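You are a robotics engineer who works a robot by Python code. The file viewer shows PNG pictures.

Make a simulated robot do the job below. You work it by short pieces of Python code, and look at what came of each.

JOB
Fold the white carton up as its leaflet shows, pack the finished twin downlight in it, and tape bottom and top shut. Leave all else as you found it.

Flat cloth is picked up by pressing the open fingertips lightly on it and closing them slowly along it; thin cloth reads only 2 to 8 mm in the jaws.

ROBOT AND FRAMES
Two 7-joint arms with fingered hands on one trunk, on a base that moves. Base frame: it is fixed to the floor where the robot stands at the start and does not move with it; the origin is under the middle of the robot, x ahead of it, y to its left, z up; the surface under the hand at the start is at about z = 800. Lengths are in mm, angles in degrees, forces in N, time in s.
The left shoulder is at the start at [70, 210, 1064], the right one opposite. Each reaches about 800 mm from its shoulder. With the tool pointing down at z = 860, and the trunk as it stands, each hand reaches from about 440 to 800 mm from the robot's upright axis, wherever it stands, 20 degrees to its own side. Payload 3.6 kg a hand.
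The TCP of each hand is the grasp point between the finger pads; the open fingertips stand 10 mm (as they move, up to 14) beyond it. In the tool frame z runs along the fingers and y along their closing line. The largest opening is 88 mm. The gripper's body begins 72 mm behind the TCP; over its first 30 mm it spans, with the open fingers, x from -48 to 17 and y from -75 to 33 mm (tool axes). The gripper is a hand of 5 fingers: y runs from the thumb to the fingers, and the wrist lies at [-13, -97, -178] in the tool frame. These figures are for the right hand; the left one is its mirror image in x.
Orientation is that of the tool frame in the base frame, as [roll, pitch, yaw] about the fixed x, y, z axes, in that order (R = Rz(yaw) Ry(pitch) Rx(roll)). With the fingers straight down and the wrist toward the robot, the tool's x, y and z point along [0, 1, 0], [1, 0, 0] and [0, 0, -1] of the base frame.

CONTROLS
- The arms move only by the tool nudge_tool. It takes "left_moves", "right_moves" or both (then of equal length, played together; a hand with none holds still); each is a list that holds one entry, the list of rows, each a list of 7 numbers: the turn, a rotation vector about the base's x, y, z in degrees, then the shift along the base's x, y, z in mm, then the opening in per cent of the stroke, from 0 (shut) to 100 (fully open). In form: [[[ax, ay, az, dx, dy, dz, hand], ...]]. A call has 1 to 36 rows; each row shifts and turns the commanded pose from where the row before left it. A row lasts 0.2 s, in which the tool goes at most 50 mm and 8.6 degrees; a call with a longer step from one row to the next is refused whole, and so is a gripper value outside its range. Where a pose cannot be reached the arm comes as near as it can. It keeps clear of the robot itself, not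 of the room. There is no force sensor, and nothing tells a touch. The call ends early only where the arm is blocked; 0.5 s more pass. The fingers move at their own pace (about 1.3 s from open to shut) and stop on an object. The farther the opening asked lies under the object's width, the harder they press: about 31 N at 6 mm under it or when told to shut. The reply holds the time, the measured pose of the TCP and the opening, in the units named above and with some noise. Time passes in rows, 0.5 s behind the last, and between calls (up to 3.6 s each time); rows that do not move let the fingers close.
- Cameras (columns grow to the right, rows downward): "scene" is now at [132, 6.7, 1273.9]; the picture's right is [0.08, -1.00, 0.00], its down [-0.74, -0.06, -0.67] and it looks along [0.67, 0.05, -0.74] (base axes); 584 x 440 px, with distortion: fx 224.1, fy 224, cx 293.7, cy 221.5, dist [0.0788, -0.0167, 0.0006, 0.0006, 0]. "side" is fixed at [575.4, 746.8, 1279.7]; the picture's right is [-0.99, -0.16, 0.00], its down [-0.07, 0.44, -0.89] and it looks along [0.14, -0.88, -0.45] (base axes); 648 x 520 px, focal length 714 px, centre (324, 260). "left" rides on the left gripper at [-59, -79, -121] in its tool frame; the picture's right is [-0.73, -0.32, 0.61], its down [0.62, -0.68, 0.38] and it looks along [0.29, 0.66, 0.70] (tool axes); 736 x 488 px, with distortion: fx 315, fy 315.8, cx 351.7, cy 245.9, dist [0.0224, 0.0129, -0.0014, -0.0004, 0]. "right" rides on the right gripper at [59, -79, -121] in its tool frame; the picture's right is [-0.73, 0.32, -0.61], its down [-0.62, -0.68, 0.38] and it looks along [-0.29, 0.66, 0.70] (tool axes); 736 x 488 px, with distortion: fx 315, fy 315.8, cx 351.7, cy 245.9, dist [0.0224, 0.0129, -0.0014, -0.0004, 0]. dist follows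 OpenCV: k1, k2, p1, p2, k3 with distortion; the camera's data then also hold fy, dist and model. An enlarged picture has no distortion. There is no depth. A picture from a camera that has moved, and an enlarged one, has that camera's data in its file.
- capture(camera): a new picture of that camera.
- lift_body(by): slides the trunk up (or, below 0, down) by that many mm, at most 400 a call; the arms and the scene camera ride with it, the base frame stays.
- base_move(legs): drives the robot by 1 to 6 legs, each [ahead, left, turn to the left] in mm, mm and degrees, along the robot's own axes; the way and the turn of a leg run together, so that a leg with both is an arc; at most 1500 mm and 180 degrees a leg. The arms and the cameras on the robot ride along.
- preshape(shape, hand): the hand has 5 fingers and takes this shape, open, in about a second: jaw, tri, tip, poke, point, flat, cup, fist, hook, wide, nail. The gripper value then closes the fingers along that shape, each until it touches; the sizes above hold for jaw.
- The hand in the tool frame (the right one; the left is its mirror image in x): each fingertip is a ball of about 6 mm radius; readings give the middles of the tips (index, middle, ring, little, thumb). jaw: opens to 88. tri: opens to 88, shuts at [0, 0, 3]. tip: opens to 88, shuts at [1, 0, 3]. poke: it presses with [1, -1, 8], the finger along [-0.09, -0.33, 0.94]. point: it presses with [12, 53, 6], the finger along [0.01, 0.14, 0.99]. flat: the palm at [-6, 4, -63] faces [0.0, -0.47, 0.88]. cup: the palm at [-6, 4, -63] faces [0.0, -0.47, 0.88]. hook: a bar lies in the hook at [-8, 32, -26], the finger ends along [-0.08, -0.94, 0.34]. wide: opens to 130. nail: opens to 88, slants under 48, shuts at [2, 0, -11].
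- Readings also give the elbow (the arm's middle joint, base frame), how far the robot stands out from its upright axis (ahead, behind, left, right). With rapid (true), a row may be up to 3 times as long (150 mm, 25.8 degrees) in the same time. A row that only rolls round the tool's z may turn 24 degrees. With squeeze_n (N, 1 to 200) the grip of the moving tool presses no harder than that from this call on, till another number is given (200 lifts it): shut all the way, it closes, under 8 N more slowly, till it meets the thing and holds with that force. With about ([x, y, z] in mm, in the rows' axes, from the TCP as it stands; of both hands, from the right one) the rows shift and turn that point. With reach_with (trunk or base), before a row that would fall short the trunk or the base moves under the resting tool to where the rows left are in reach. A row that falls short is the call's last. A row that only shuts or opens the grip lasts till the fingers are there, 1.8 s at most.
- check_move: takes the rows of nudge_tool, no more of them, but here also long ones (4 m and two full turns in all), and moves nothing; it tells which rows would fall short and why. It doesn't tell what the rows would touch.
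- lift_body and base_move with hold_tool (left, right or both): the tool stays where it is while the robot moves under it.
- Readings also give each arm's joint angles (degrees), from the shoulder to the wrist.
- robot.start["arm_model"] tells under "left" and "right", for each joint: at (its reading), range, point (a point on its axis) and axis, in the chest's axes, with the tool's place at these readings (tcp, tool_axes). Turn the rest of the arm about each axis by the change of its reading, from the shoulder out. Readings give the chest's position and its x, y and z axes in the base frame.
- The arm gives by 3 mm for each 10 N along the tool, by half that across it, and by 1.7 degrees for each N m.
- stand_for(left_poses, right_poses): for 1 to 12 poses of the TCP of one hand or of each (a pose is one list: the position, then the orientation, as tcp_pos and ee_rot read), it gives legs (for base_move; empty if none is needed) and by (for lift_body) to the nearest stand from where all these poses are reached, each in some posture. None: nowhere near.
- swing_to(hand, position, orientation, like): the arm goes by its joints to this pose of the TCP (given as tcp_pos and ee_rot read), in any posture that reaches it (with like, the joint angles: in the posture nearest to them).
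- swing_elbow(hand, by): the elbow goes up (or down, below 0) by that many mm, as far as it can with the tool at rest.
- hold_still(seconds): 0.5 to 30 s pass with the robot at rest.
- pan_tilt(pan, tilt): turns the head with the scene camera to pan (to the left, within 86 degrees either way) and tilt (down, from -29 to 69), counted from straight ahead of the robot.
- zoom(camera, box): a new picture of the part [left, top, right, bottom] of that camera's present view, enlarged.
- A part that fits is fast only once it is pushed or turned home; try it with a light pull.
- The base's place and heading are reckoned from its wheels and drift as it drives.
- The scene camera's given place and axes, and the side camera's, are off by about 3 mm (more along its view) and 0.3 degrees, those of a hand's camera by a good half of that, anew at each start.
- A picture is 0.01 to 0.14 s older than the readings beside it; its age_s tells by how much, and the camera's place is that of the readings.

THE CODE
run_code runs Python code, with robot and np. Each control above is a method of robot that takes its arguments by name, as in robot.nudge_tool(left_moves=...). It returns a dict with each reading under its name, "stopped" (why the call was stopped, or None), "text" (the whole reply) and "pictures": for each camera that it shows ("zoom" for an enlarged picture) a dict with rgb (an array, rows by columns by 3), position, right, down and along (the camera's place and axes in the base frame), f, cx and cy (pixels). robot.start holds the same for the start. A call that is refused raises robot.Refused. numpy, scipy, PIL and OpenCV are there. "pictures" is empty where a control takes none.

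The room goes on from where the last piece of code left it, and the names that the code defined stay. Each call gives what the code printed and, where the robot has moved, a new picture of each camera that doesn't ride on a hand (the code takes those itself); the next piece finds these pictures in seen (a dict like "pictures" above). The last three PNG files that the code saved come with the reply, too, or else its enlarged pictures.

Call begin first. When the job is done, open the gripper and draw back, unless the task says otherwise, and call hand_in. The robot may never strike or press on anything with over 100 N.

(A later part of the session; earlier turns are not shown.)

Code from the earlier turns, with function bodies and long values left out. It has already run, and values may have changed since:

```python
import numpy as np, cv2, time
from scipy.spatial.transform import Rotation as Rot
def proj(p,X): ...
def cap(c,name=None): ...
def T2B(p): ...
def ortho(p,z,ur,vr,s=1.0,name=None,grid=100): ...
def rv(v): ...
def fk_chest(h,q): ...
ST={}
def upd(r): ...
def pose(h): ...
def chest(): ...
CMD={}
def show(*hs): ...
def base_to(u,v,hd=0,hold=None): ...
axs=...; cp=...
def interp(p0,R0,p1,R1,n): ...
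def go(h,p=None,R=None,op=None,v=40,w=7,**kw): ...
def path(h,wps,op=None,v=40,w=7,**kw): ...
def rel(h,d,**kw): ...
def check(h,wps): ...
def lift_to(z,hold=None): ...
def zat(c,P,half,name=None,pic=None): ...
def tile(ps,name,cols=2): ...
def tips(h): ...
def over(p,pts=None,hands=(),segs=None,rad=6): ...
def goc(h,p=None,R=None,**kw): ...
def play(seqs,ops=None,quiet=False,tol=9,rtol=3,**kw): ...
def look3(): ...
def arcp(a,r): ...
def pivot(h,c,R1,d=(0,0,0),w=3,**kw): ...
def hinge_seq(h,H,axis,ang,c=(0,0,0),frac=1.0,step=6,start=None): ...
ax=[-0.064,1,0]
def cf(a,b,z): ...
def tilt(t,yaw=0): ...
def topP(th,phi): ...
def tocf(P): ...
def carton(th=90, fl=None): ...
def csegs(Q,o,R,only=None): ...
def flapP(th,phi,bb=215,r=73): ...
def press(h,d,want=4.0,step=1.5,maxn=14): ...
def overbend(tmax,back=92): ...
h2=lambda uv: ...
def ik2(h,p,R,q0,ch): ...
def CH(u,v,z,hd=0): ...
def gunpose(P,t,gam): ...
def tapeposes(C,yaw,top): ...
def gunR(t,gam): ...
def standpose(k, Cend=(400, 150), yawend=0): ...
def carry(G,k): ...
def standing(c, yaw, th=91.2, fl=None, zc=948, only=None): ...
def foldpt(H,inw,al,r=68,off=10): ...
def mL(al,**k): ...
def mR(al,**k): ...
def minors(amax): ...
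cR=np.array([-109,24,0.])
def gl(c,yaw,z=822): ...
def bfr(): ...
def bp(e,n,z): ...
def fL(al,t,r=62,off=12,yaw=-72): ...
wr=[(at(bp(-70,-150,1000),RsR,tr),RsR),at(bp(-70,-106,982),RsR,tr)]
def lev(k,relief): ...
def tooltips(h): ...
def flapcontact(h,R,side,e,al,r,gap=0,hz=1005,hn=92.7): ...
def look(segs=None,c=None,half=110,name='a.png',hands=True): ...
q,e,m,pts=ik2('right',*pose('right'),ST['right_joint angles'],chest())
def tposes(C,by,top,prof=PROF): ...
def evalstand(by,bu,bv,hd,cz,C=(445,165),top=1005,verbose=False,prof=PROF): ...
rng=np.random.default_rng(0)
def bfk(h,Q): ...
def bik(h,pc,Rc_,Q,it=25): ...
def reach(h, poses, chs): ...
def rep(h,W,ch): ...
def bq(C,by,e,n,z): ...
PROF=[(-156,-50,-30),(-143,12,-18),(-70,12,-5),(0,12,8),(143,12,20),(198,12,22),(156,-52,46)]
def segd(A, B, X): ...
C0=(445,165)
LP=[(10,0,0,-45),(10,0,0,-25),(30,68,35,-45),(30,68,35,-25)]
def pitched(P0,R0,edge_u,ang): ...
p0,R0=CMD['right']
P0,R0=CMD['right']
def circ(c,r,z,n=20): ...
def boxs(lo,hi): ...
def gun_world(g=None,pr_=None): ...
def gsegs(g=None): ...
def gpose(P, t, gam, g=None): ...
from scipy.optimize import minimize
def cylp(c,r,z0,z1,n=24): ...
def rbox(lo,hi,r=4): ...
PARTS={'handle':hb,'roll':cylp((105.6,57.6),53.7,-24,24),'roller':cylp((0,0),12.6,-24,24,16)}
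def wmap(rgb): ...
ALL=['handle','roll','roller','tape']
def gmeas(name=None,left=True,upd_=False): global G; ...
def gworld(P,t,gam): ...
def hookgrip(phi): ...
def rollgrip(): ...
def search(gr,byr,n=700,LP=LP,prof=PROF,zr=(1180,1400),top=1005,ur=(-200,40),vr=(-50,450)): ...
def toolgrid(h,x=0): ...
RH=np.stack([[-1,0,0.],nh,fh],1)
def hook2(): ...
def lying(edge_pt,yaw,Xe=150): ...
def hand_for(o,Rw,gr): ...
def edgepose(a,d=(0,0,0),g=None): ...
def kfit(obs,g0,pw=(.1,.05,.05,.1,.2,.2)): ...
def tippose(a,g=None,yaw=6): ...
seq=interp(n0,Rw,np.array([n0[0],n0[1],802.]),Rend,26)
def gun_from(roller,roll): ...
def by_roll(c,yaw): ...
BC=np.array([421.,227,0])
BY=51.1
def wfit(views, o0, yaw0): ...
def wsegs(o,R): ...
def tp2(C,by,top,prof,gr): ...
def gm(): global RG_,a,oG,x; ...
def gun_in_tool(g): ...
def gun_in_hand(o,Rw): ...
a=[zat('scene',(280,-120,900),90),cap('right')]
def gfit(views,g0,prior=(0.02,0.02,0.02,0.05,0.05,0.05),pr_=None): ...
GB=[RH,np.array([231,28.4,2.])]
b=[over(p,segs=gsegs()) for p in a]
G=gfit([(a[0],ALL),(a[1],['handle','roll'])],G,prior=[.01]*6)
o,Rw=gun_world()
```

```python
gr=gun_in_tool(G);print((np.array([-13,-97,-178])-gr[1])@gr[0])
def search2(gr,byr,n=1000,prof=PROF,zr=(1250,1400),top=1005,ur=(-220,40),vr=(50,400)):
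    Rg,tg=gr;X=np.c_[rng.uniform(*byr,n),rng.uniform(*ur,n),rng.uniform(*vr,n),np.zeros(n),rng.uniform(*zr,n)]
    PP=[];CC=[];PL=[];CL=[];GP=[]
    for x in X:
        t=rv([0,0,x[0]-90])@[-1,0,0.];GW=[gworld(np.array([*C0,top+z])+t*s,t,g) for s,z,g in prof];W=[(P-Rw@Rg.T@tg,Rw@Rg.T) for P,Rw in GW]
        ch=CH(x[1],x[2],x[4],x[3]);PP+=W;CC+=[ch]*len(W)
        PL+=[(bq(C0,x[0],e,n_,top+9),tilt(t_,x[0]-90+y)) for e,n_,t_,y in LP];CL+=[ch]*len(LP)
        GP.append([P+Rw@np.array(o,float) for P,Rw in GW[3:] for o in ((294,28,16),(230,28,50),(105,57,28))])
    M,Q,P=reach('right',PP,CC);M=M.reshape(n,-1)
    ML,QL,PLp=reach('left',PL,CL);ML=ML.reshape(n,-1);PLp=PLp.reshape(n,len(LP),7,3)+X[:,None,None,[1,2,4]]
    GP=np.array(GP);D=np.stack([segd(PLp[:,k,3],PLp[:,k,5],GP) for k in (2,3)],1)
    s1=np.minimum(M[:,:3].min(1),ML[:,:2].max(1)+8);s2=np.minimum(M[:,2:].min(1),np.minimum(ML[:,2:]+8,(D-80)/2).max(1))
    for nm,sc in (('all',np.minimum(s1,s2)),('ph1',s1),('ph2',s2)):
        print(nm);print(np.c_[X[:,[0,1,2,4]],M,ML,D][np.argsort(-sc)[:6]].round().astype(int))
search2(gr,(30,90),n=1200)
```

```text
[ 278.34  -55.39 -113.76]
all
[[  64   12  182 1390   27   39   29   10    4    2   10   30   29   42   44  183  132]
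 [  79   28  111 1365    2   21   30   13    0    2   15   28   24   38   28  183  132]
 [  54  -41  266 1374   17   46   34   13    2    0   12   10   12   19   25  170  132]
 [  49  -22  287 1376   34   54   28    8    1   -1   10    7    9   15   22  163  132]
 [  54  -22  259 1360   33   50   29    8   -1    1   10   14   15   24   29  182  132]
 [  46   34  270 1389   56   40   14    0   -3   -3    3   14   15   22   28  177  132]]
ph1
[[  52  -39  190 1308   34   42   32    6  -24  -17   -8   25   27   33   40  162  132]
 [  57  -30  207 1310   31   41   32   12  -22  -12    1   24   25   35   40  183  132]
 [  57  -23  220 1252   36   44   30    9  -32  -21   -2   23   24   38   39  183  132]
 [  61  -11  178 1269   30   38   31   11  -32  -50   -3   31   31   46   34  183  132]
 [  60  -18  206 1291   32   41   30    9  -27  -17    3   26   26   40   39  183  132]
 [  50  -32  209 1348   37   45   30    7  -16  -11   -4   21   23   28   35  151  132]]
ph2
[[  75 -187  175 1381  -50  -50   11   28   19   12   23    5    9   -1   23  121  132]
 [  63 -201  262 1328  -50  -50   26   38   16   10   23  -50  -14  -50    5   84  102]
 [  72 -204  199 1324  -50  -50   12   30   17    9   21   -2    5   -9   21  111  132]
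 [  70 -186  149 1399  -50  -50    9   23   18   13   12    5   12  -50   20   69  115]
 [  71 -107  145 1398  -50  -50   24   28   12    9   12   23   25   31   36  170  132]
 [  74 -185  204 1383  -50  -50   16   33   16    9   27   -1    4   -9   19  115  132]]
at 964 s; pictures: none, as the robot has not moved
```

```python
PR2=[(-156,-50,-25),(-143,12,-15),(-70,12,-10),(0,12,-5),(70,12,0),(143,12,0),(143,12,20),(198,12,5),(190,-25,25),(156,-52,46),(156,-52,60)]
for by,u,v in ((64,-30,180),(68,-70,130),(68,-130,150)):
    print(by,u,v);rep('right',tp2((445,165),by,1005,PR2,gr),CH(u,v,1398))
```

```text
64 -30 180
[ 746.   50. 1123.] 19 [  76.   19. -100.   39.  -30.   20.   26.] wr [ 596.  -35. 1230.] el [ 327. -104. 1323.]
[ 706.   69. 1211.] 33 [  85.   33. -100.   74.   60.  -12.  -68.] wr [ 540.   -8. 1300.] el [ 309. -174. 1368.]
[ 624.  109. 1222.] 39 [  84.   39. -100.   99.   15.  -29.  -27.] wr [ 453.   35. 1300.] el [ 292. -201. 1367.]
[ 545.  148. 1231.] 27 [ 47.  34. -60. 117.  12. -52. -60.] wr [ 367.   76. 1299.] el [ 245. -180. 1226.]
[ 465.  187. 1239.] 14 [ 36.  26. -60. 130.  -4. -66. -64.] wr [ 283.  118. 1295.] el [ 220. -143. 1177.]
[ 399.  219. 1239.] 7 [ 23.  15. -60. 137. -16. -74. -74.] wr [ 217.  150. 1295.] el [ 169.  -84. 1125.]
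[ 327.  254. 1252.] 6 [ 20.  11. -80. 136. -47. -75. -78.] wr [ 134.  190. 1259.] el [ 147.  -63. 1112.]
[ 332.  251. 1245.] -3 [  -7.   -3.  -60.  139.  -35.  -64. -100.] wr [ 146.  184. 1289.] el [  14.   10. 1094.]
[ 266.  284. 1214.] 8 [ -4.   8. -80. 128. -70. -58. -80.] wr [  74.  219. 1209.] el [  23.  -44. 1091.]
[ 223.  305. 1163.] 9 [ -10.    9.  -80.  109. -106.  -50.  -61.] wr [  41.  236. 1106.] el [ -12.  -52. 1095.]
[ 180.  326. 1132.] 6 [   5.    6. -100.   94. -107.  -71.  -61.] wr [  14.  249. 1044.] el [  60.  -36. 1091.]
68 -70 130
[ 753.   71. 1123.] -50 [  76.   -3. -120.    5.    2.   34.   14.] wr [ 562.  -25. 1244.] el [ 300. -106. 1347.]
[ 712.   88. 1211.] 15 [  84.   15. -100.   49.  117.  -13. -124.] wr [ 552.   -1. 1300.] el [ 299. -134. 1361.]
[ 628.  122. 1222.] 26 [  85.   26. -100.   82.   24.  -21.  -35.] wr [ 462.   36. 1300.] el [ 285. -188. 1366.]
[ 546.  155. 1231.] 28 [  83.   28. -100.  103.    7.  -40.  -23.] wr [ 374.   71. 1299.] el [ 279. -199. 1360.]
[ 463.  188. 1239.] 21 [ 60.  25. -80. 118.   0. -60. -44.] wr [ 286.  106. 1295.] el [ 253. -182. 1259.]
[ 396.  215. 1239.] 10 [ 29.  10. -60. 126. -10. -69. -74.] wr [ 219.  134. 1295.] el [ 161. -107. 1139.]
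[ 321.  246. 1252.] 8 [ 30.   8. -80. 128. -38. -73. -73.] wr [ 134.  168. 1259.] el [ 156.  -96. 1134.]
[ 326.  243. 1245.] -1 [ 39.   8. -80. 130. 158.  82. 120.] wr [ 145.  163. 1289.] el [ 194.  -95. 1161.]
[ 258.  271. 1214.] 4 [  7.   4. -80. 122. -60. -59. -79.] wr [  71.  193. 1209.] el [  39.  -73. 1093.]
[ 213.  289. 1163.] 5 [  18.    5. -100.  105.  -82.  -69.  -62.] wr [  37.  207. 1106.] el [  90.  -81. 1104.]
[ 169.  307. 1132.] 3 [  11.    3. -100.   90. -102.  -67.  -59.] wr [   9.  218. 1044.] el [  51.  -67. 1095.]
68 -130 150
[ 753.   71. 1123.] -50 [  77.   -2. -120.    5.    3.   36.   15.] wr [ 507.  -22. 1257.] el [ 241.  -95. 1354.]
[ 712.   88. 1211.] -50 [  89.    9. -120.   35.    1.   16.   10.] wr [ 527.   -2. 1305.] el [ 237.  -17. 1343.]
[ 628.  122. 1222.] 20 [  84.   20. -100.   62.   59.  -10.  -70.] wr [ 462.   36. 1300.] el [ 234. -137. 1365.]
[ 546.  155. 1231.] 26 [  84.   26. -100.   89.   12.  -28.  -27.] wr [ 374.   71. 1299.] el [ 223. -171. 1364.]
[ 463.  188. 1239.] 27 [  82.   27. -100.  108.    1.  -47.  -23.] wr [ 286.  106. 1295.] el [ 221. -173. 1354.]
[ 396.  215. 1239.] 20 [ 60.  23. -80. 118.  -1. -61. -45.] wr [ 219.  134. 1295.] el [ 193. -155. 1255.]
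[ 321.  246. 1252.] 12 [ 43.  15. -80. 124. 151.  69. 117.] wr [ 134.  168. 1259.] el [ 147. -113. 1179.]
[ 326.  243. 1245.] 7 [ 50.  16. -80. 126. -13. -74. -52.] wr [ 145.  163. 1289.] el [ 174. -117. 1208.]
[ 258.  271. 1214.] 10 [ 22.  10. -80. 121. -49. -63. -71.] wr [  71.  193. 1209.] el [  59.  -84. 1116.]
[ 213.  289. 1163.] 9 [  29.    9. -100.  105.  -74.  -69.  -57.] wr [  37.  207. 1106.] el [  82.  -81. 1127.]
[ 169.  307. 1132.] 6 [  20.    6. -100.   92.  -95.  -67.  -56.] wr [   9.  218. 1044.] el [  40.  -66. 1108.]
at 964 s; pictures: none, as the robot has not moved
```

```python
def search3(gr,prof,LP,byr,ur,vr,zr=(1250,1400),n=1500,top=1005,useD=True,k=8):
    X=np.c_[rng.uniform(*byr,n),rng.uniform(*ur,n),rng.uniform(*vr,n),np.zeros(n),rng.uniform(*zr,n)]
    PP=[];CC=[];PL=[];CL=[];GP=[]
    for x in X:
        t=rv([0,0,x[0]-90])@[-1,0,0.];GW=[gworld(np.array([*C0,top+z])+t*s,t,g) for s,z,g in prof]
        ch=CH(x[1],x[2],x[4],x[3]);PP+=[hand_for(P,Rw,gr) for P,Rw in GW];CC+=[ch]*len(GW)
        PL+=[(bq(C0,x[0],e,n_,top+9),tilt(t_,x[0]-90+y)) for e,n_,t_,y in LP];CL+=[ch]*len(LP)
        GP.append([P+Rw@np.array(o,float) for P,Rw in GW for o in ((294,28,16),(230,28,50),(105,57,28))])
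    M,Q,P=reach('right',PP,CC);M=M.reshape(n,-1);Wr=P[:,5].reshape(n,-1,3);T=np.hypot(Wr[...,0],np.maximum(0,np.abs(Wr[...,1])-60)).min(1)
    ML,QL,PLp=reach('left',PL,CL);ML=ML.reshape(n,-1);PLp=PLp.reshape(n,len(LP),7,3)+X[:,None,None,[1,2,4]]
    GP=np.array(GP);D=np.stack([segd(PLp[:,k_,3],PLp[:,k_,5],GP) for k_ in range(len(LP))],1)
    SL_=np.minimum(ML+8,(D-80)/2) if useD else ML+8
    sc=np.minimum(np.minimum(M.min(1),(T-170)/3),SL_.max(1));i=np.argsort(-sc)[:k];j=SL_.argmax(1)
    print(np.c_[X[:,[0,1,2,4]],M,T,j,ML[np.arange(n),j],D[np.arange(n),j]][i].round().astype(int))
PE=[(0,12,5),(143,12,25),(156,0,48),(156,-70,52)]
LE=[(0,70,40,-45),(0,70,40,-20),(-60,72,45,-50),(-60,72,50,-30)]
search3(gr,PE,LE,(20,125),(-330,-40),(-150,480),n=1800)
```

```text
[[  84 -244  202 1399   22   24   23   36  274    3   25  156]
 [ 108 -213  349 1265   23   30   22   21  470    2   13  205]
 [ 109 -222  282 1316   29   28   21   28  432    2   22  205]
 [ 113 -232  250 1334   20   34   27   25  447    2   23  205]
 [  68 -271  219 1359   21   28   22   20  293    3   12  120]
 [ 115 -209  192 1332   20   28   21   31  409    2   34  205]
 [ 103 -205  231 1388   29   22   19   34  349    2   28  205]
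 [  92 -266  303 1374   24   27   21   35  367    2   11  205]]
at 964 s; pictures: none, as the robot has not moved
```

```python
PS=[(-185,-55,-28),(-156,-55,-28),(-143,12,-18),(-70,12,-8),(-20,12,-5)]
LS=[(10,0,0,-45),(10,0,0,-70),(10,0,25,-10),(10,0,25,-30)]
search3(gr,PS,LS,(65,90),(-40,90),(30,300),zr=(1330,1400),n=1000,useD=False)
PE=[(-20,12,-5),(143,12,25),(156,0,48),(156,-70,52)]
search3(gr,PE,LE,(65,90),(-300,-120),(100,350),zr=(1330,1400),n=1000)
```

```text
[[  67   25  124 1335   20   25   32   31   21  365    1   38  105]
 [  66   15  164 1366   21   26   36   32   20  376    0   34  131]
 [  66   25  145 1368   22   27   35   30   20  364    0   35  131]
 [  67   13  170 1336   21   27   36   31   19  381    0   33  131]
 [  68   47  103 1361   19   23   30   30   20  345    1   36  105]
 [  67   26  161 1377   22   27   37   30   19  366    0   35  131]
 [  67   47  107 1393   19   23   31   31   21  344    1   40  105]
 [  68   62   95 1399   19   23   30   29   19  330    1   37  105]]
[[  66 -213  234 1375   25   20   23   21  238    3   24  142]
 [  66 -248  248 1353   20   24   24   22  273    3   17  129]
 [  67 -224  229 1339   23   20   20   21  248    3   27  145]
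 [  68 -205  228 1388   25   20   24   21  228    3   25  143]
 [  68 -217  256 1395   26   19   23   27  240    3   19  142]
 [  69 -233  246 1354   22   19   19   27  255    3   23  145]
 [  68 -211  213 1359   23   20   20   19  234    3   29  143]
 [  72 -208  190 1385   19   22   21   20  229    3   31  148]]
at 964 s; pictures: none, as the robot has not moved
```

```python
def by_handle(Hp,Rw,g=None):
    return hand_for(np.array(Hp,float)-Rw@GB[1],Rw,gun_in_tool(G if g is None else g))
o,Rw=gun_world();H0=o+Rw@GB[1];print(H0)
tdir=rv([0,0,67-90])@[-1,0,0.];Rt=gworld((0,0,0),tdir,0)[1]
mid=interp(np.zeros(3),Rw,np.zeros(3),Rt,4)
W=[by_handle(H0+[40,0,70],Rw),by_handle((300,-90,1050),mid[0][1]),by_handle((360,-90,1100),mid[1][1]),by_handle((420,-80,1160),mid[2][1]),by_handle((470,-70,1210),Rt)]
rep('right',W,chest());r=check('right',W)
```

```text
[199.08 -96.04 956.7 ]
[252. -52. 993.] 28 [ 50.  81. -80. 116.  96. -52. 118.] wr [ 222. -162. 1161.] el [ -18. -273. 1287.]
[ 328.  -45. 1028.] 37 [  71.   76. -100.  105.  123.  -44.  122.] wr [ 265. -184. 1162.] el [  18. -270. 1294.]
[ 402.  -53. 1087.] 43 [  76.   73. -100.  100.  -37.   38.  -48.] wr [ 296. -195. 1186.] el [  36. -266. 1299.]
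[ 472.  -57. 1152.] 45 [ 51.  67. -60.  99. -53.  33. -10.] wr [ 325. -178. 1223.] el [  44. -255. 1253.]
[ 526.  -65. 1201.] 45 [ 43.  56. -40.  99. -92.  30.  46.] wr [ 348. -144. 1257.] el [  72. -230. 1211.]
right every row is in reach
right fingertips at the last pose, as now bent (base frame): [[409.0, -264.0, 1200.0], [412.0, -262.0, 1212.0], [423.0, -246.0, 1218.0], [416.0, -241.0, 1231.0], [437.0, -285.0, 1176.0]]
at 964 s; pictures: scene, side
```

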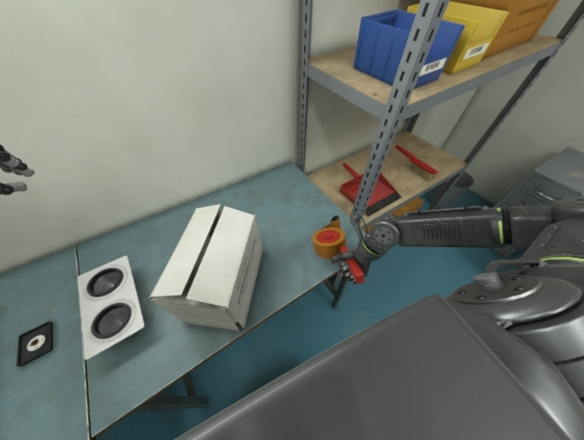

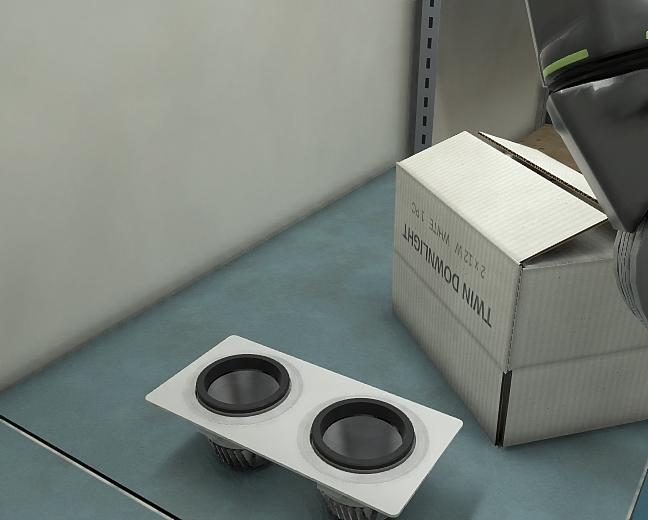

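```python
for w_ in W: go('right',*w_,v=15,w=4)
print(np.array(ST['right_fingertips']).round().tolist())
upd(robot.pan_tilt(pan=-12,tilt=38))
o,Rw=gun_world();c=o+Rw@[130,20,0];a=[zat('scene',c,110),cap('right'),zat('left',c,170)]
g=gfit([(a[0],ALL),(a[1],['handle','roll'])],G,prior=[.01]*6);print(g)
tile([over(p,segs=gsegs(g)) for p in a],'a.png',2)
```

```text
right: p=[252.01 -50.65 992.  ] z=[ 15.  88. -44.] y=[-10. -43. -90.] op=0.0 elb=[ -28. -273. 1278.] q=[ 32.  81. -61. 116.  95. -54. 118.] dp=[-0.47  1.14 -1.08] dr=[ 1.01  0.53 -0.21]
  chest [ -79.98  248.23 1331.4 ] t 965.5
right: p=[ 328.22  -44.57 1027.3 ] z=[ 45.  87. -20.] y=[-29.  -7. -95.] op=0.0 elb=[  -6. -263. 1252.] q=[ 34.  74. -56. 106. 113. -52. 127.] dp=[ 0.58  0.43 -0.82] dr=[ 1.17  0.32 -0.3 ]
  chest [ -79.76  248.22 1331.4 ] t 967.8
right: p=[ 402.99  -50.44 1086.7 ] z=[73. 68. -3.] y=[-33.  32. -89.] op=0.0 elb=[  11. -257. 1243.] q=[ 36.  70. -51. 100. 124. -47. 144.] dp=[ 1.43  2.41 -0.67] dr=[ 1.09 -0.02 -0.14]
  chest [ -78.67  248.49 1331.3 ] t 970.0
right: p=[ 471.87  -53.91 1149.3 ] z=[93. 36.  5.] y=[-22.  67. -71.] op=0.0 elb=[  41. -254. 1240.] q=[ 46.  67. -54. 100. 124. -33. 172.] dp=[-0.04  3.54 -2.66] dr=[ 0.44 -0.41 -0.06]
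  chest [ -78.31  248.65 1330.8 ] t 972.3
right: p=[ 526.37  -65.16 1200.3 ] z=[100.  -1.   1.] y=[  1.  89. -46.] op=0.0 elb=[  78. -251. 1331.] q=[  92.   65. -106.  101.  161.   -4.  173.] dp=[ 0.13  0.21 -0.52] dr=[ 0.07 -0.55 -0.21]
  chest [ -78.16  246.85 1331.7 ] t 974.5
[[4.0, -8.0, -46.0], [-8.0, -10.0, -44.0], [-22.0, 3.0, -39.0], [-34.0, -2.0, -48.0], [29.0, -4.0, -11.0]]
[  1.53  24.29  12.44  -7.69  -7.41 -56.86]
at 976 s; pictures: scene, side, a.png
```

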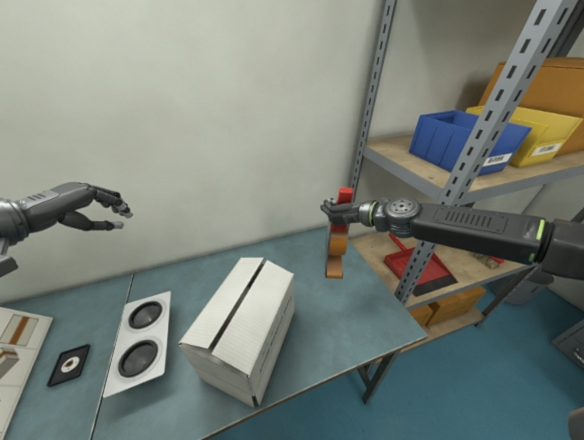

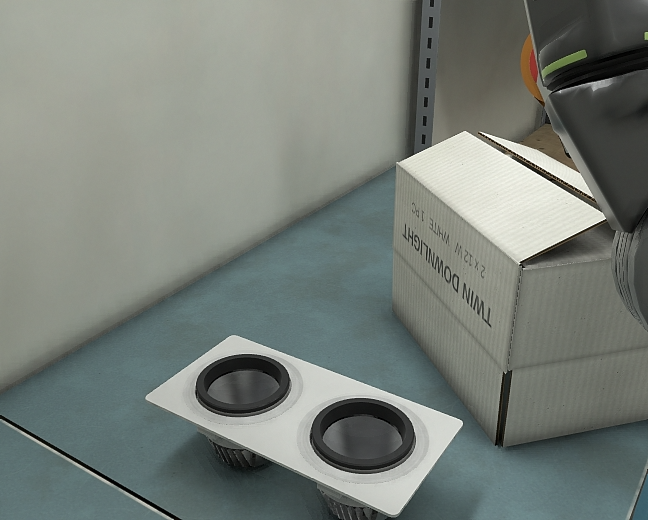

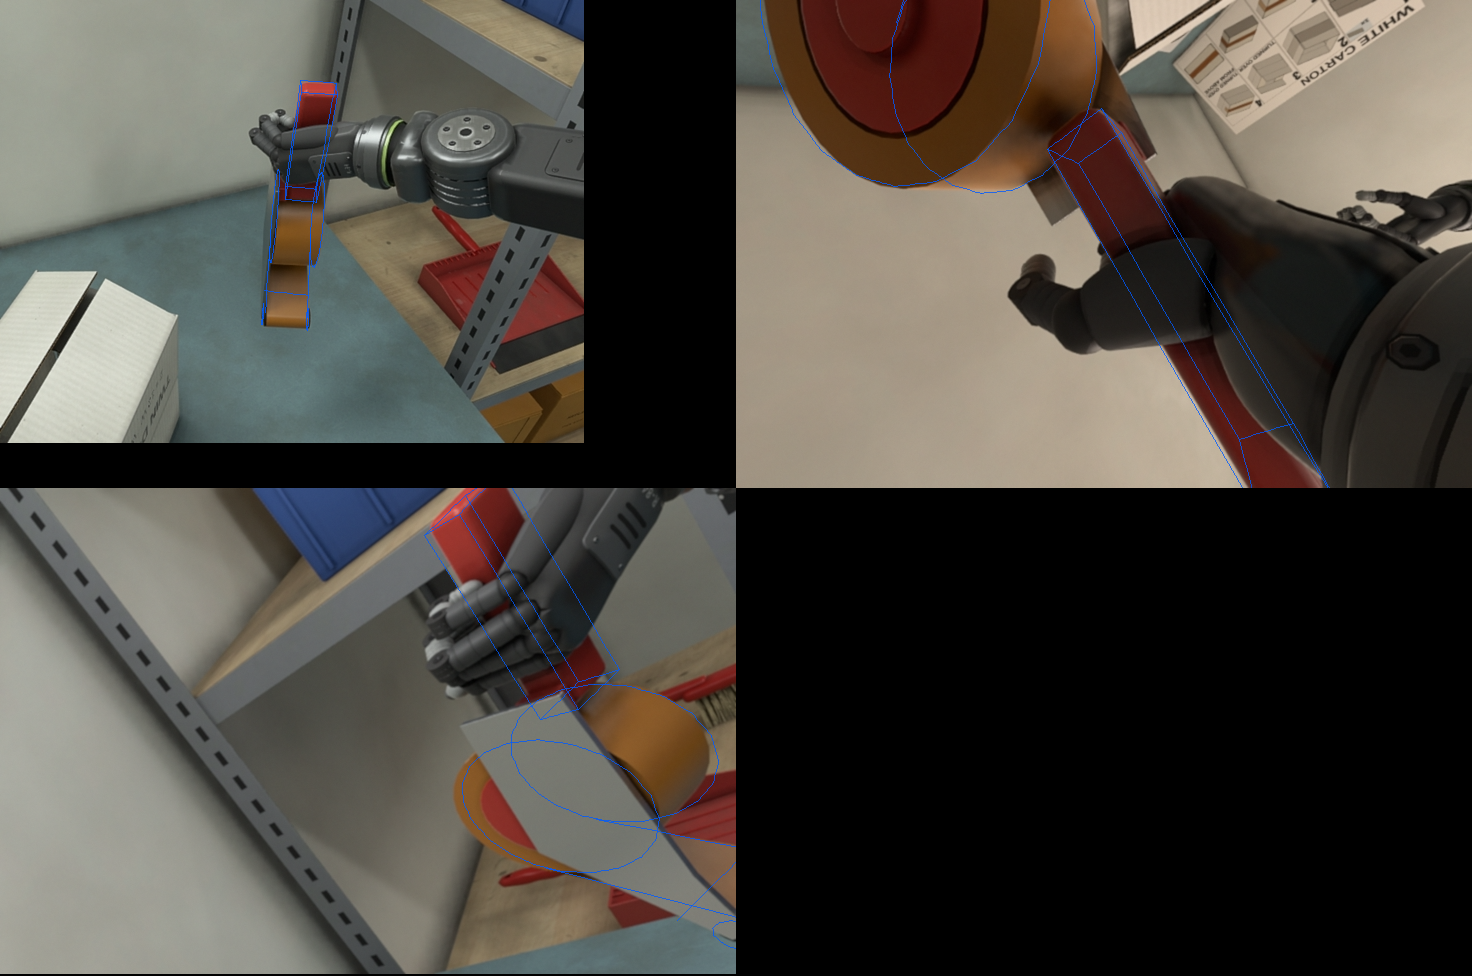

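```python
G=np.array([3,24.6,12.1,-7,-8,-56.5])
lift_to(1400);rel('left',(-30,90,0),v=20,quiet=True)
go('right',CMD['right'][0]+[10,-10,65],v=15)
cp,cR=chest();t_,R_,pts,axs=fk_chest('right',ST['right_joint angles']);ax=cR@axs[6];wr=cp+cR@pts[5];print(ax,wr)
p0,R0=CMD['right'];seq=[(wr+rv(-ax*k)@(p0-wr),rv(-ax*k)@R0) for k in range(6,361,6)]
pts_=np.array([[ (lambda o,R:o+R@np.array(X,float))(*gun_world(None,s)) for X in ((0,0,30),(0,0,-30),(105,111,0),(294,28,0))] for s in seq]).reshape(-1,3);print(pts_.min(0),pts_.max(0))
r=check('right',seq[1::2])
```

```text
STOP/NOTE: None [] {'right hand out of reach, approached as far as the arm can': 'row 2 (row 2: joint 5, 7 at its end (1 is at the shoulder); short by 9.0 mm and 1.0 degrees)'}
right: p=[ 529.11  -67.1  1285.6 ] z=[100.  -1.   2.] y=[  2.  89. -46.] op=0.0 elb=[  82. -251. 1408.] q=[  97.   65. -110.  101.  165.   -5.  171.] dp=[ -6.13   8.23 -46.3 ] dr=[-0.29 -0.7  -0.03]
  chest [ -77.98  249.13 1399.7 ] t 979.5
Traceback (most recent call last):
  File "code169", line 3, in <module>
    go('right',CMD['right'][0]+[10,-10,65],v=15)
    ~~^^^^^^^^^^^^^^^^^^^^^^^^^^^^^^^^^^^^^^^^^^
  File "code8", line 35, in go
    return play({h:mkseq(h,[(p,R)],v,w)},None if op is None else {h:op},**kw)
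  File "code25", line 17, in play
    sync(*seqs);raise RuntimeError('stopped or off course')
                ^^^^^^^^^^^^^^^^^^^^^^^^^^^^^^^^^^^^^^^^^^^
RuntimeError: stopped or off course
at 979 s; pictures: scene, side
```

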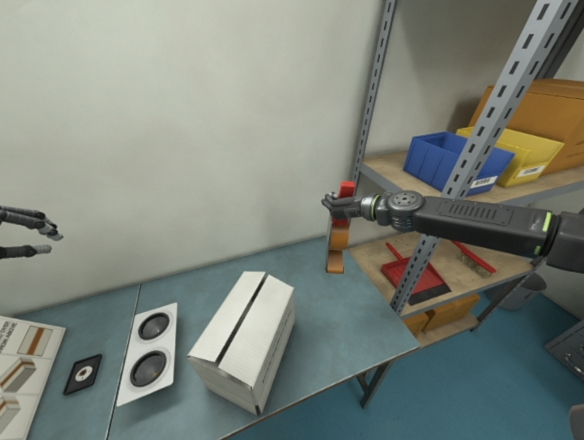

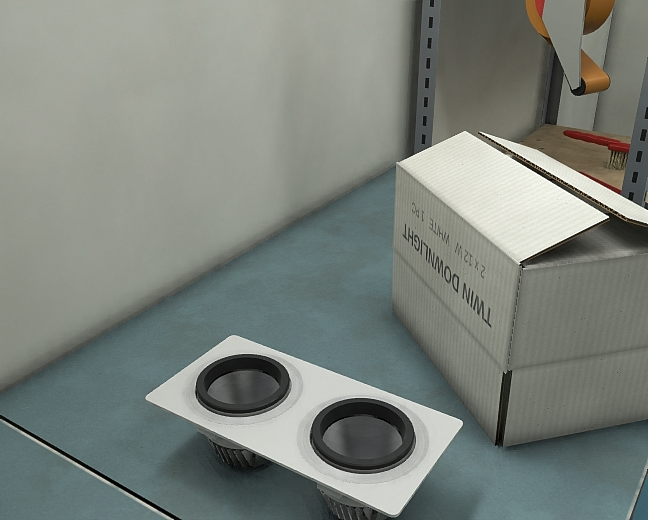

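```python
cp,cR=chest();t_,R_,pts,axs=fk_chest('right',ST['right_joint angles']);ax=cR@axs[6];wr=cp+cR@pts[5];print(ax,wr)
p0,R0=CMD['right'];seq=[(wr+rv(-ax*k)@(p0-wr)+np.array([0,0,50.])*np.clip((k-12)/40,0,1),rv(-ax*k)@R0) for k in range(6,361,6)]
for s in seq[4::5]:
    o,R=gun_world(None,s);print(s[0].round(),o.round(),(o+R@[105,111,0]).round())
r=check('right',seq[1::2]);print(pose('left')[0])
```

```text
[ 0.81  0.52 -0.26] [ 346.93 -144.03 1338.69]
[ 531.  -61. 1325.] [ 521. -156. 1109.] [ 586. -139. 1246.]
[ 527.  -49. 1365.] [ 587. -220. 1214.] [ 608. -140. 1342.]
[ 518.  -34. 1369.] [ 632. -236. 1324.] [ 609. -109. 1407.]
[ 508.  -20. 1365.] [ 645. -199. 1438.] [ 590.  -57. 1451.]
[ 498.  -11. 1353.] [ 621. -119. 1524.] [ 554.    4. 1463.]
[ 492.   -9. 1337.] [ 567.  -18. 1561.] [ 512.   58. 1439.]
[ 491.  -15. 1320.] [ 498.   78. 1537.] [ 475.   88. 1386.]
[ 495.  -27. 1308.] [ 431.  142. 1460.] [ 453.   89. 1318.]
[ 503.  -43. 1303.] [ 386.  157. 1349.] [ 451.   59. 1253.]
[ 513.  -56. 1307.] [ 374.  120. 1236.] [ 471.    6. 1208.]
[ 523.  -65. 1319.] [ 397.   40. 1149.] [ 507.  -55. 1196.]
[ 529.  -67. 1336.] [ 451.  -61. 1113.] [ 549. -108. 1220.]
right every row is in reach
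right fingertips at the last pose, as now bent (base frame): [[409.0, -269.0, 1335.0], [412.0, -266.0, 1347.0], [422.0, -252.0, 1354.0], [414.0, -246.0, 1368.0], [437.0, -290.0, 1312.0]]
[ 439.87  489.32 1364.9 ]
at 979 s; pictures: scene, side
```

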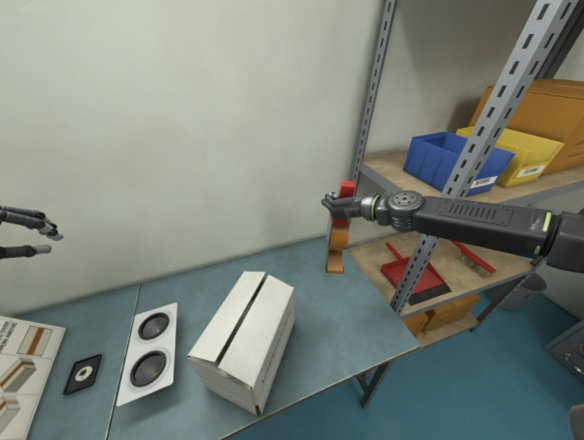

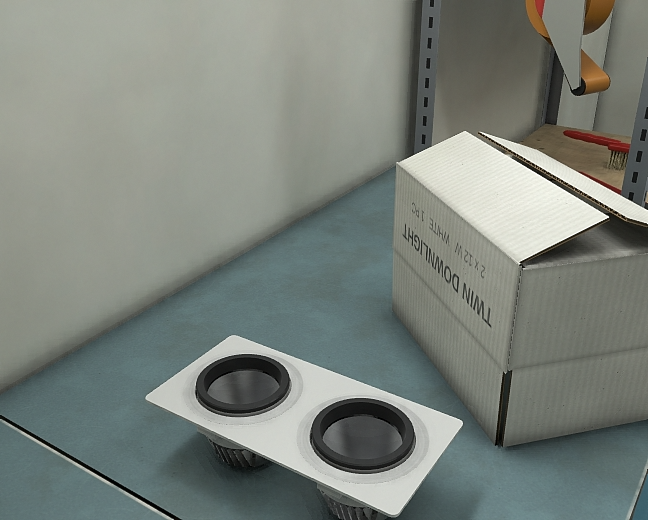

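```python
ims=[]
for k in range(4):
    play({'right':seq[k*15:k*15+15]});ims.append(over(cap('right'),segs=gsegs()))
tile(ims,'a.png',2)
```

```text
right: p=[ 518.4   -34.75 1369.2 ] z=[65. 69. 33.] y=[ 49.  -5. -87.] op=0.0 elb=[  75. -250. 1425.] q=[ 103.   66. -108.  102.  124.   -9.  127.] dp=[-0.01 -0.92 -0.16] dr=[ 0.46  0.51 -0.45]
  chest [ -77.94  249.04 1399.7 ] t 983.0
right: p=[ 492.45   -9.69 1337.1 ] z=[ 30.  85. -44.] y=[ 96. -26.  15.] op=0.0 elb=[  73. -256. 1396.] q=[ 86.  67. -87. 102. 105. -15.  49.] dp=[ 0.4  -0.45  0.33] dr=[-0.04  0.11 -0.19]
  chest [ -78.16  247.84 1403.7 ] t 986.8
right: p=[ 503.51  -44.29 1302.1 ] z=[ 66.  14. -74.] y=[47. 69. 55.] op=0.0 elb=[  71. -254. 1370.] q=[ 73.  66. -72. 102. 100. -19. -41.] dp=[ 0.76 -1.78 -0.91] dr=[-0.44 -0.63  0.37]
  chest [ -79.38  248.83 1405.9 ] t 990.4
right: p=[ 528.58  -67.89 1334.4 ] z=[100.  -1.   2.] y=[  2.  89. -46.] op=0.0 elb=[  74. -249. 1354.] q=[  68.   65.  -64.  101.   98.  -23. -130.] dp=[-0.52 -0.78 -1.19] dr=[-0.01  0.18  0.36]
  chest [ -78.25  249.01 1403.5 ] t 993.9
at 994 s; pictures: scene, side, a.png
```

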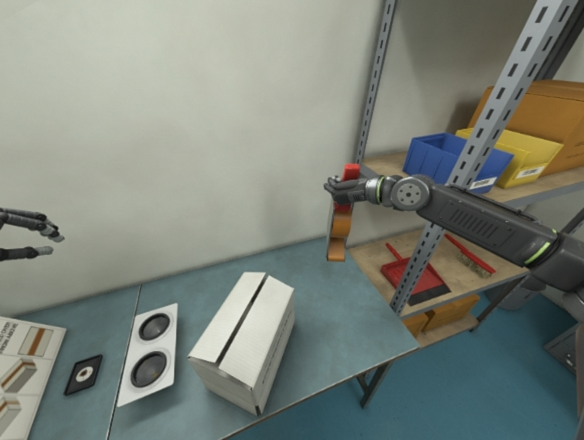

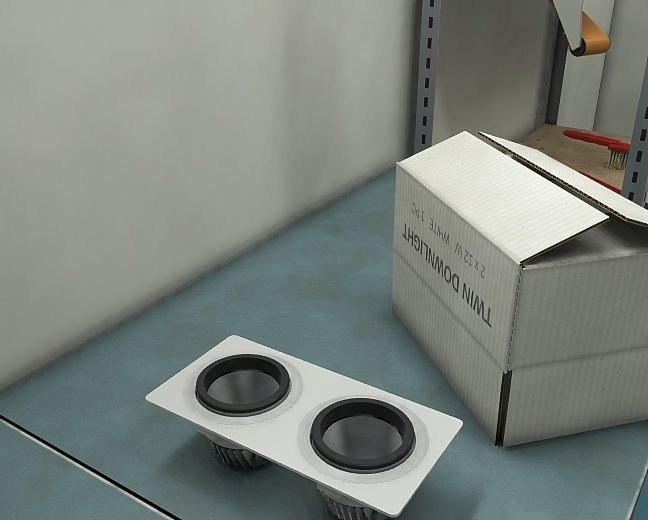

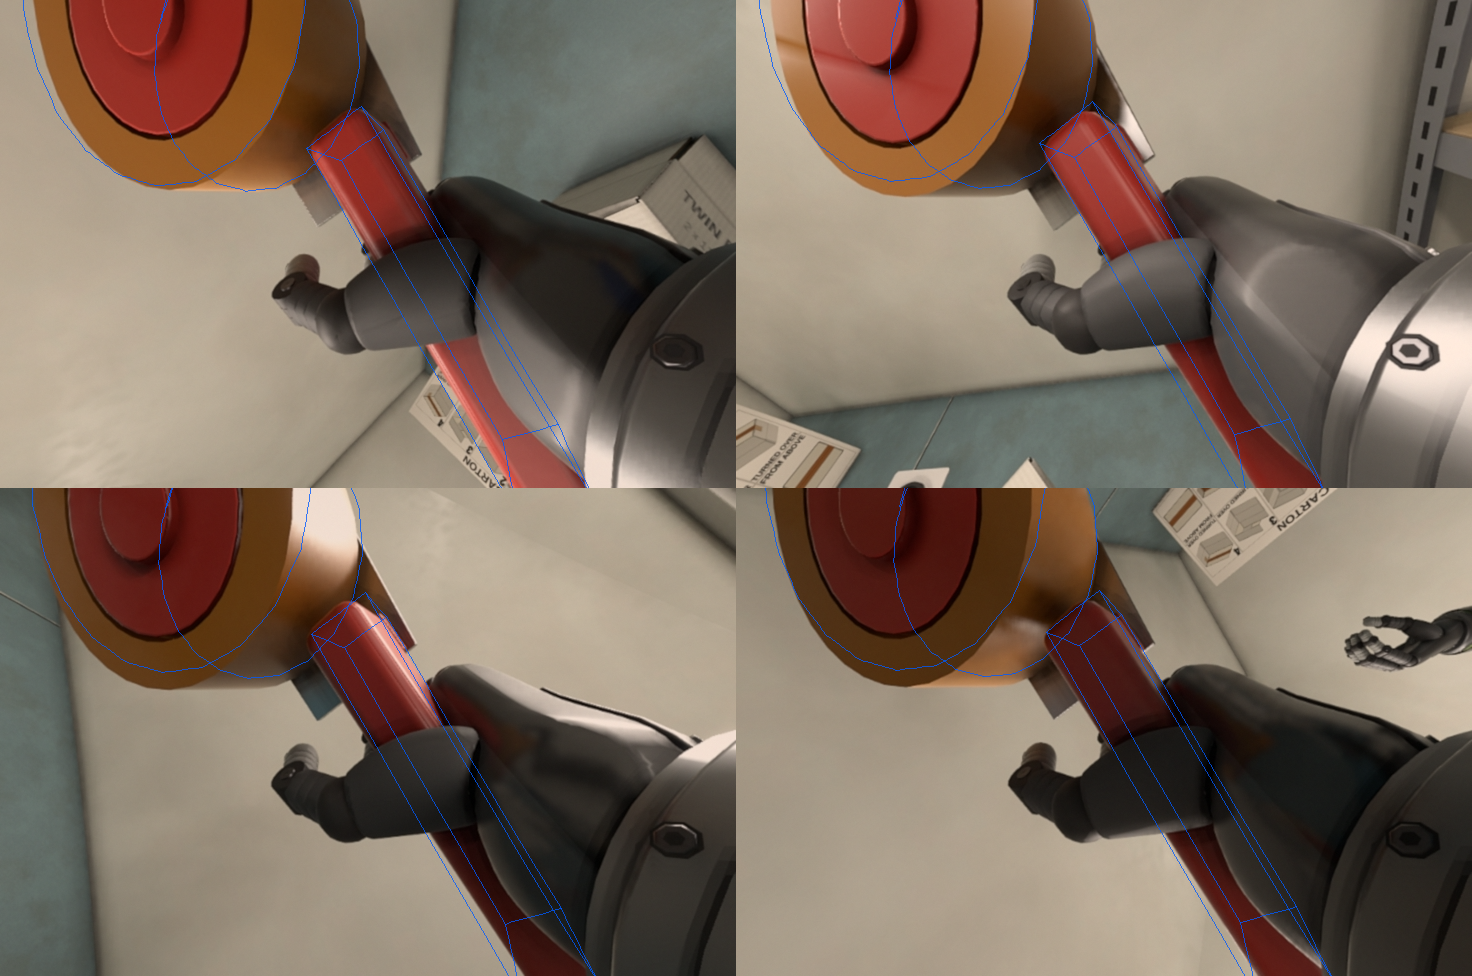

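```python
upd(robot.pan_tilt(pan=-3,tilt=52))
E,N=bfr();Rs=tilt(0,BY-140)
W=[(bp(-20,20,1120),Rs),(bp(-20,0,1050),Rs)]
r=check('left',W+[(bp(-20,0,1012),Rs),(bq((445,140),67,-20,0,1012),tilt(0,67-140))])
if 'every row is in reach' in r['text']:
    path('left',W,v=25,w=6,op=100,quiet=True);goc('left',*W[1],quiet=True)
    go('left',bp(-20,0,1017),v=5);press('left',(0,0,-1),want=1.8,step=1.2)
    print(tips('left'))
P=look(standing(BC,BY,only=['L0','L1','S0','S1']),half=100)
```

```text
left every row is in reach
left fingertips at the last pose, as now bent (base frame): [[443.0, -49.0, 1008.0], [457.0, -51.0, 1008.0], [471.0, -53.0, 1012.0], [483.0, -57.0, 1022.0], [450.0, -29.0, 1009.0]]
left: p=[ 404.66  239.31 1020.4 ] z=[   0.   -1. -100.] y=[   2. -100.    1.] op=81.5 elb=[ 227.  571. 1219.] q=[  44.   32.  -61.   91. -105.   59.  140.] dp=[-0.77 -0.25  3.4 ] dr=[-0.4  -0.11 -0.  ]
  chest [ -78.04  246.58 1404.2 ] t 1004.1
press left [ 404.17  237.23 1011.5 ] 1.9 steps 9
[[ 400.04  187.41 1009.85]
 [ 414.05  187.27 1009.33]
 [ 428.84  187.09 1012.02]
 [ 440.69  190.47 1028.23]
 [ 402.18  284.57 1009.35]]
at 1017 s; pictures: scene, side, a.png
```

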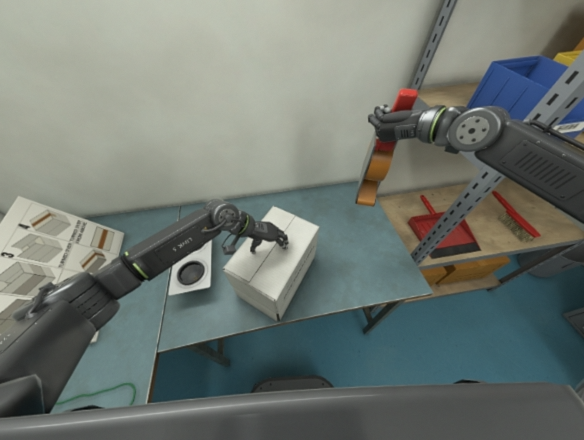

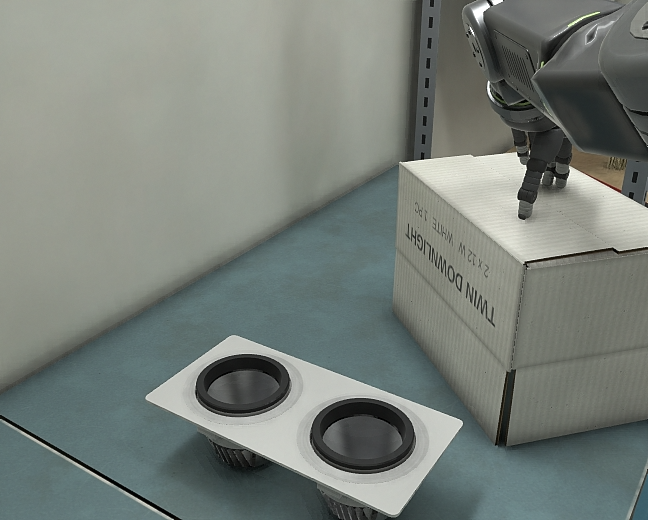

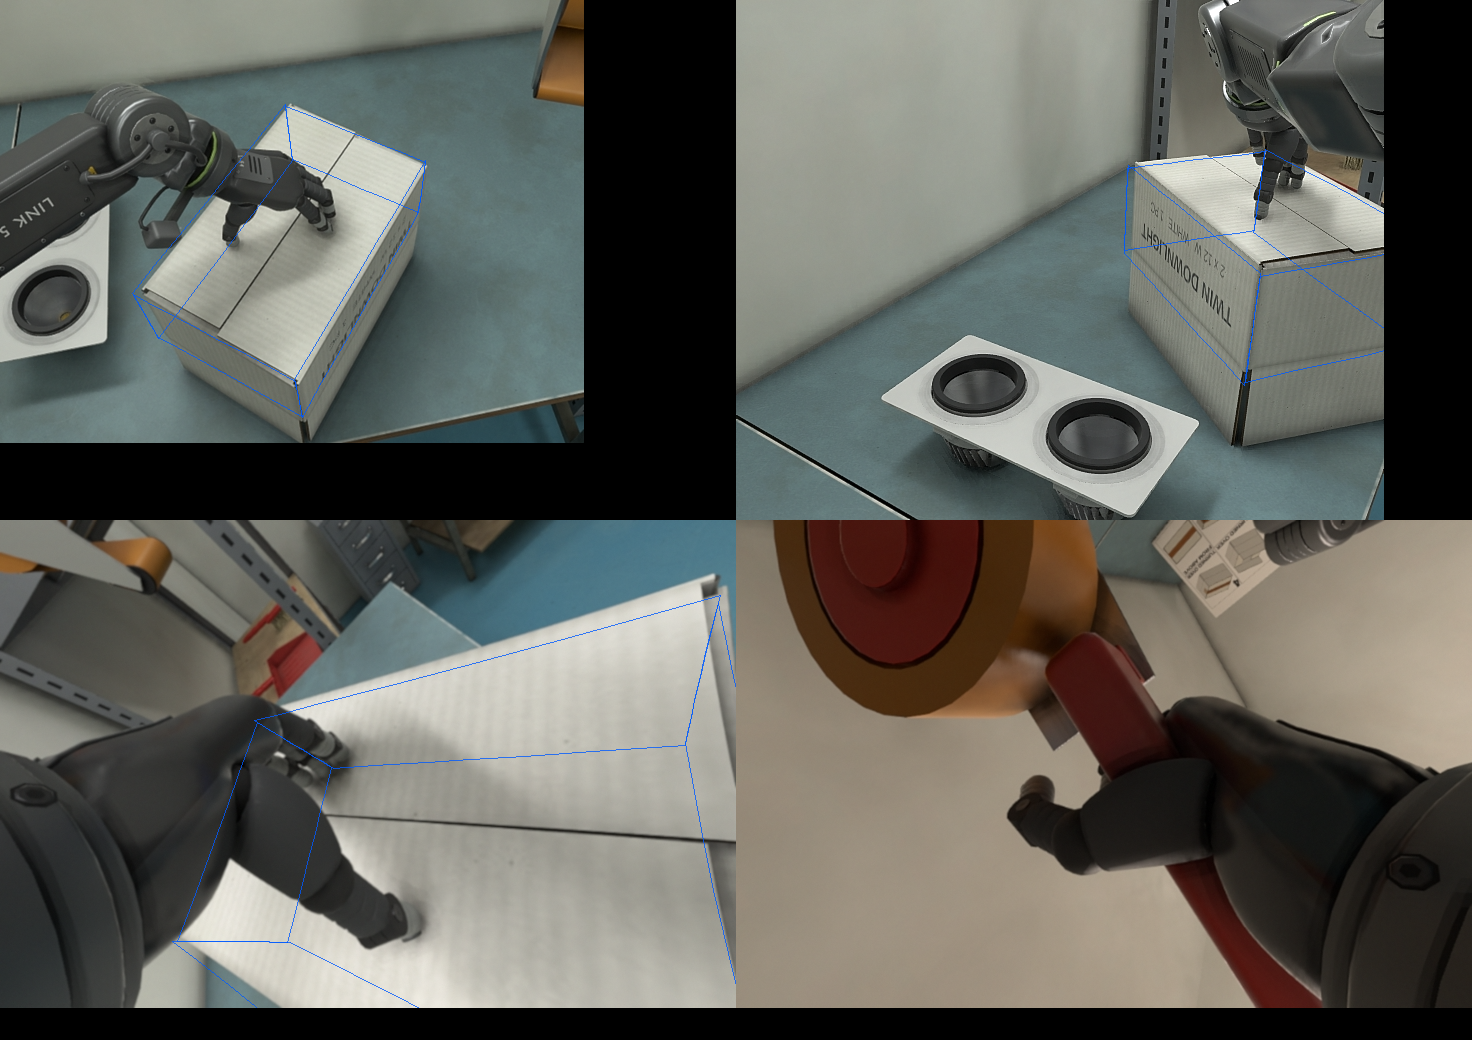

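```python
def dragseq(h,C1,by1,n=24):
    p0,R0=CMD[h];out=[]
    for k in range(1,n+1):
        f=k/n;Rz=rv([0,0,(by1-BY)*f]);c=BC*(1-f)+np.r_[C1,0]*f;out.append((c+Rz@(p0-BC),Rz@R0))
    return out
BC=np.array([423.,223,0])
play({'left':dragseq('left',(445,140),68)})
BC=np.array([445.,140,0]);BY=68
zs=zat('scene',(445,140,1000),90);tile([ortho(zs,1004,(250,650),(-60,340),2,grid=50),over(zs,segs=standing(BC,BY,only=['L0','L1','S0','S1']))],'a.png',2)
```

```text
left: p=[ 422.26  151.62 1011.1 ] z=[   1.   -2. -100.] y=[ 30. -95.   2.] op=79.3 elb=[ 239.  494. 1200.] q=[  44.   18.  -63.   83. -125.   55.  165.] dp=[-1.12  0.88  4.9 ] dr=[-1.05 -0.65 -0.4 ]
  chest [ -80.88  248.26 1404.2 ] t 1024.0
at 1026 s; pictures: scene, side, a.png
```

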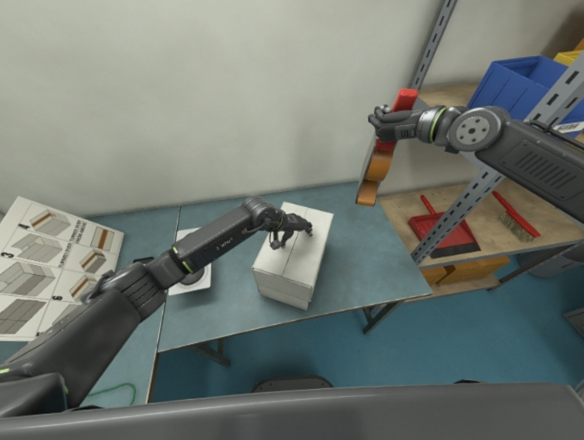

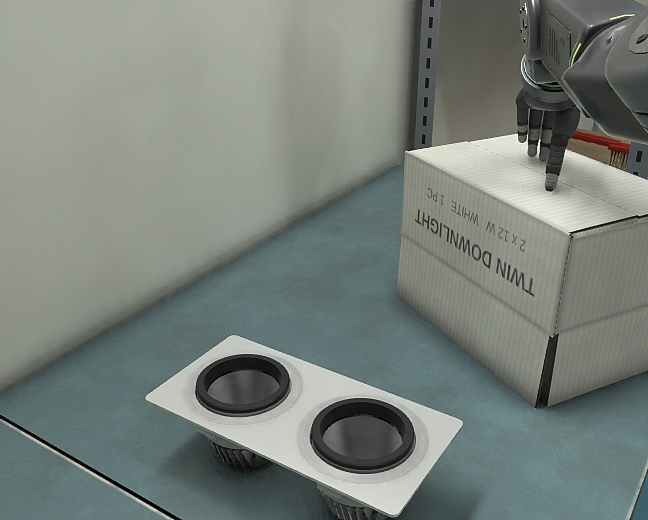

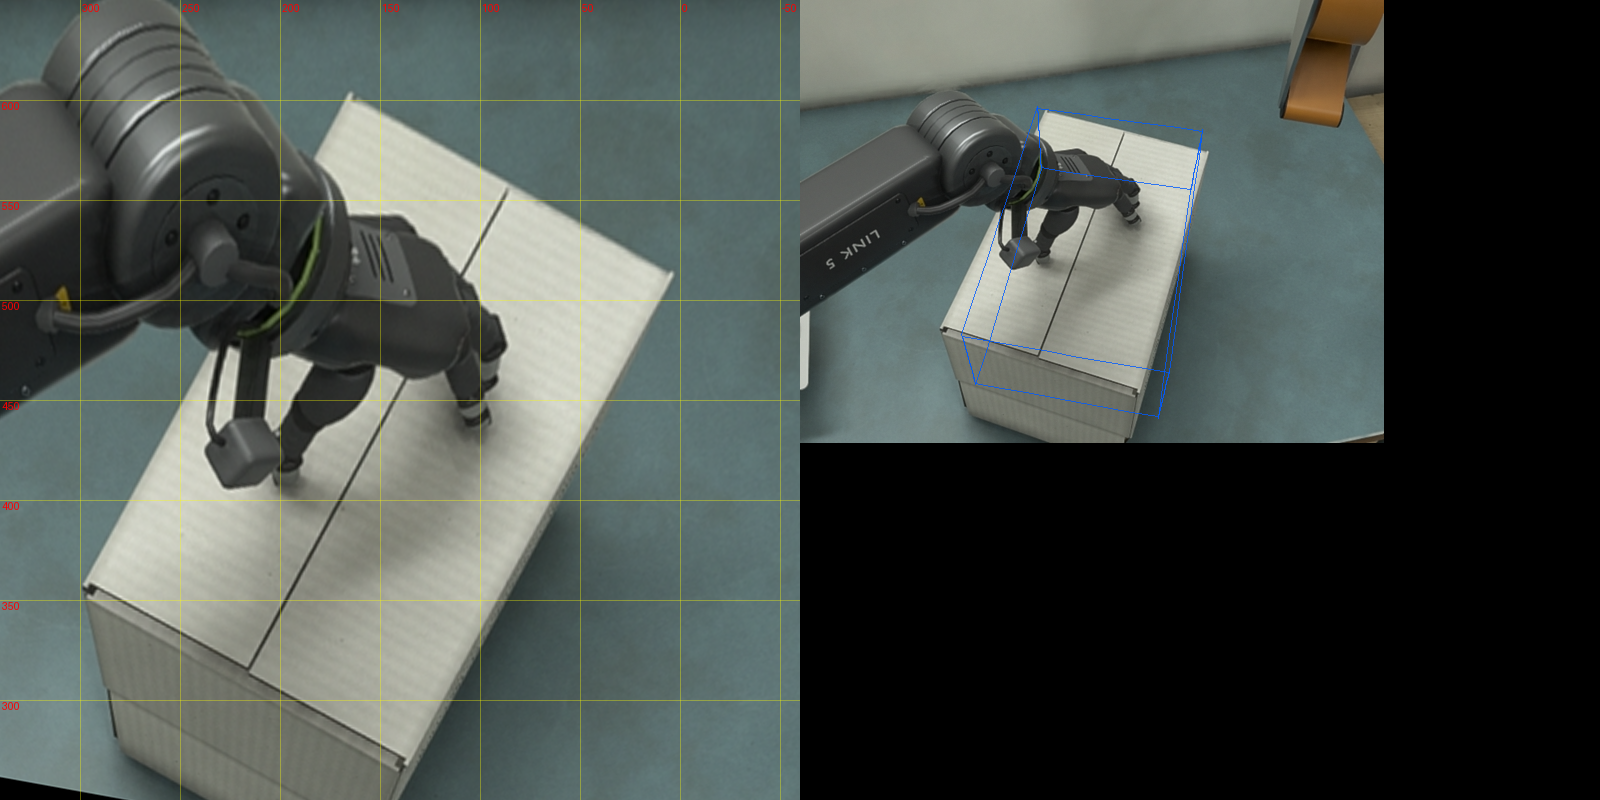

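```python
BC=np.array([435.,151,0]);BY=61.8;E,N=bfr()
rel('left',(0,0,45),v=4,quiet=True);go('left',(380,300,1170),tilt(15,-60),v=20,quiet=True)
Rt=gworld((0,0,0),-E,0)[1]
go('right',*by_handle((470,40,1330),Rt),v=15)
base_to(6,184,-5);lift_to(1375);show()
upd(robot.pan_tilt(pan=-5,tilt=50))
```

```text
right: p=[ 526.05   39.95 1320.2 ] z=[100.  -5.  -0.] y=[  4.  89. -46.] op=0.0 elb=[ 122. -221. 1328.] q=[ 66.  53. -64. 111.  48. -31. -81.] dp=[-0.54 -0.69  0.23] dr=[ 0.11 -0.08  0.4 ]
  chest [ -77.31  249.1  1401.2 ] t 1035.3
base [-81.83 246.74   0.  ] -7.199999999999999 stopped in leg 1: the robot was blocked; the commanded pose is now the measured one
left: p=[ 381.    300.27 1143.5 ] z=[ 13. -22. -97.] y=[ 48. -84.  26.] op=85.9 elb=[ 144.  620. 1155.] q=[  20.   38.  -21.  128. -122.   71.  173.] dp=[0. 0. 0.] dr=[0. 0. 0.]
right: p=[ 528.37  -34.98 1302.5 ] z=[100.  -4.   1.] y=[  4.  89. -45.] op=0.0 elb=[  84. -244. 1341.] q=[  76.   63.  -75.  106.   75.  -19. -103.] dp=[0. 0. 0.] dr=[0. 0. 0.]
  chest [ -79.57  249.51 1373.9 ] t 1041.5
at 1043 s; pictures: scene, side
```

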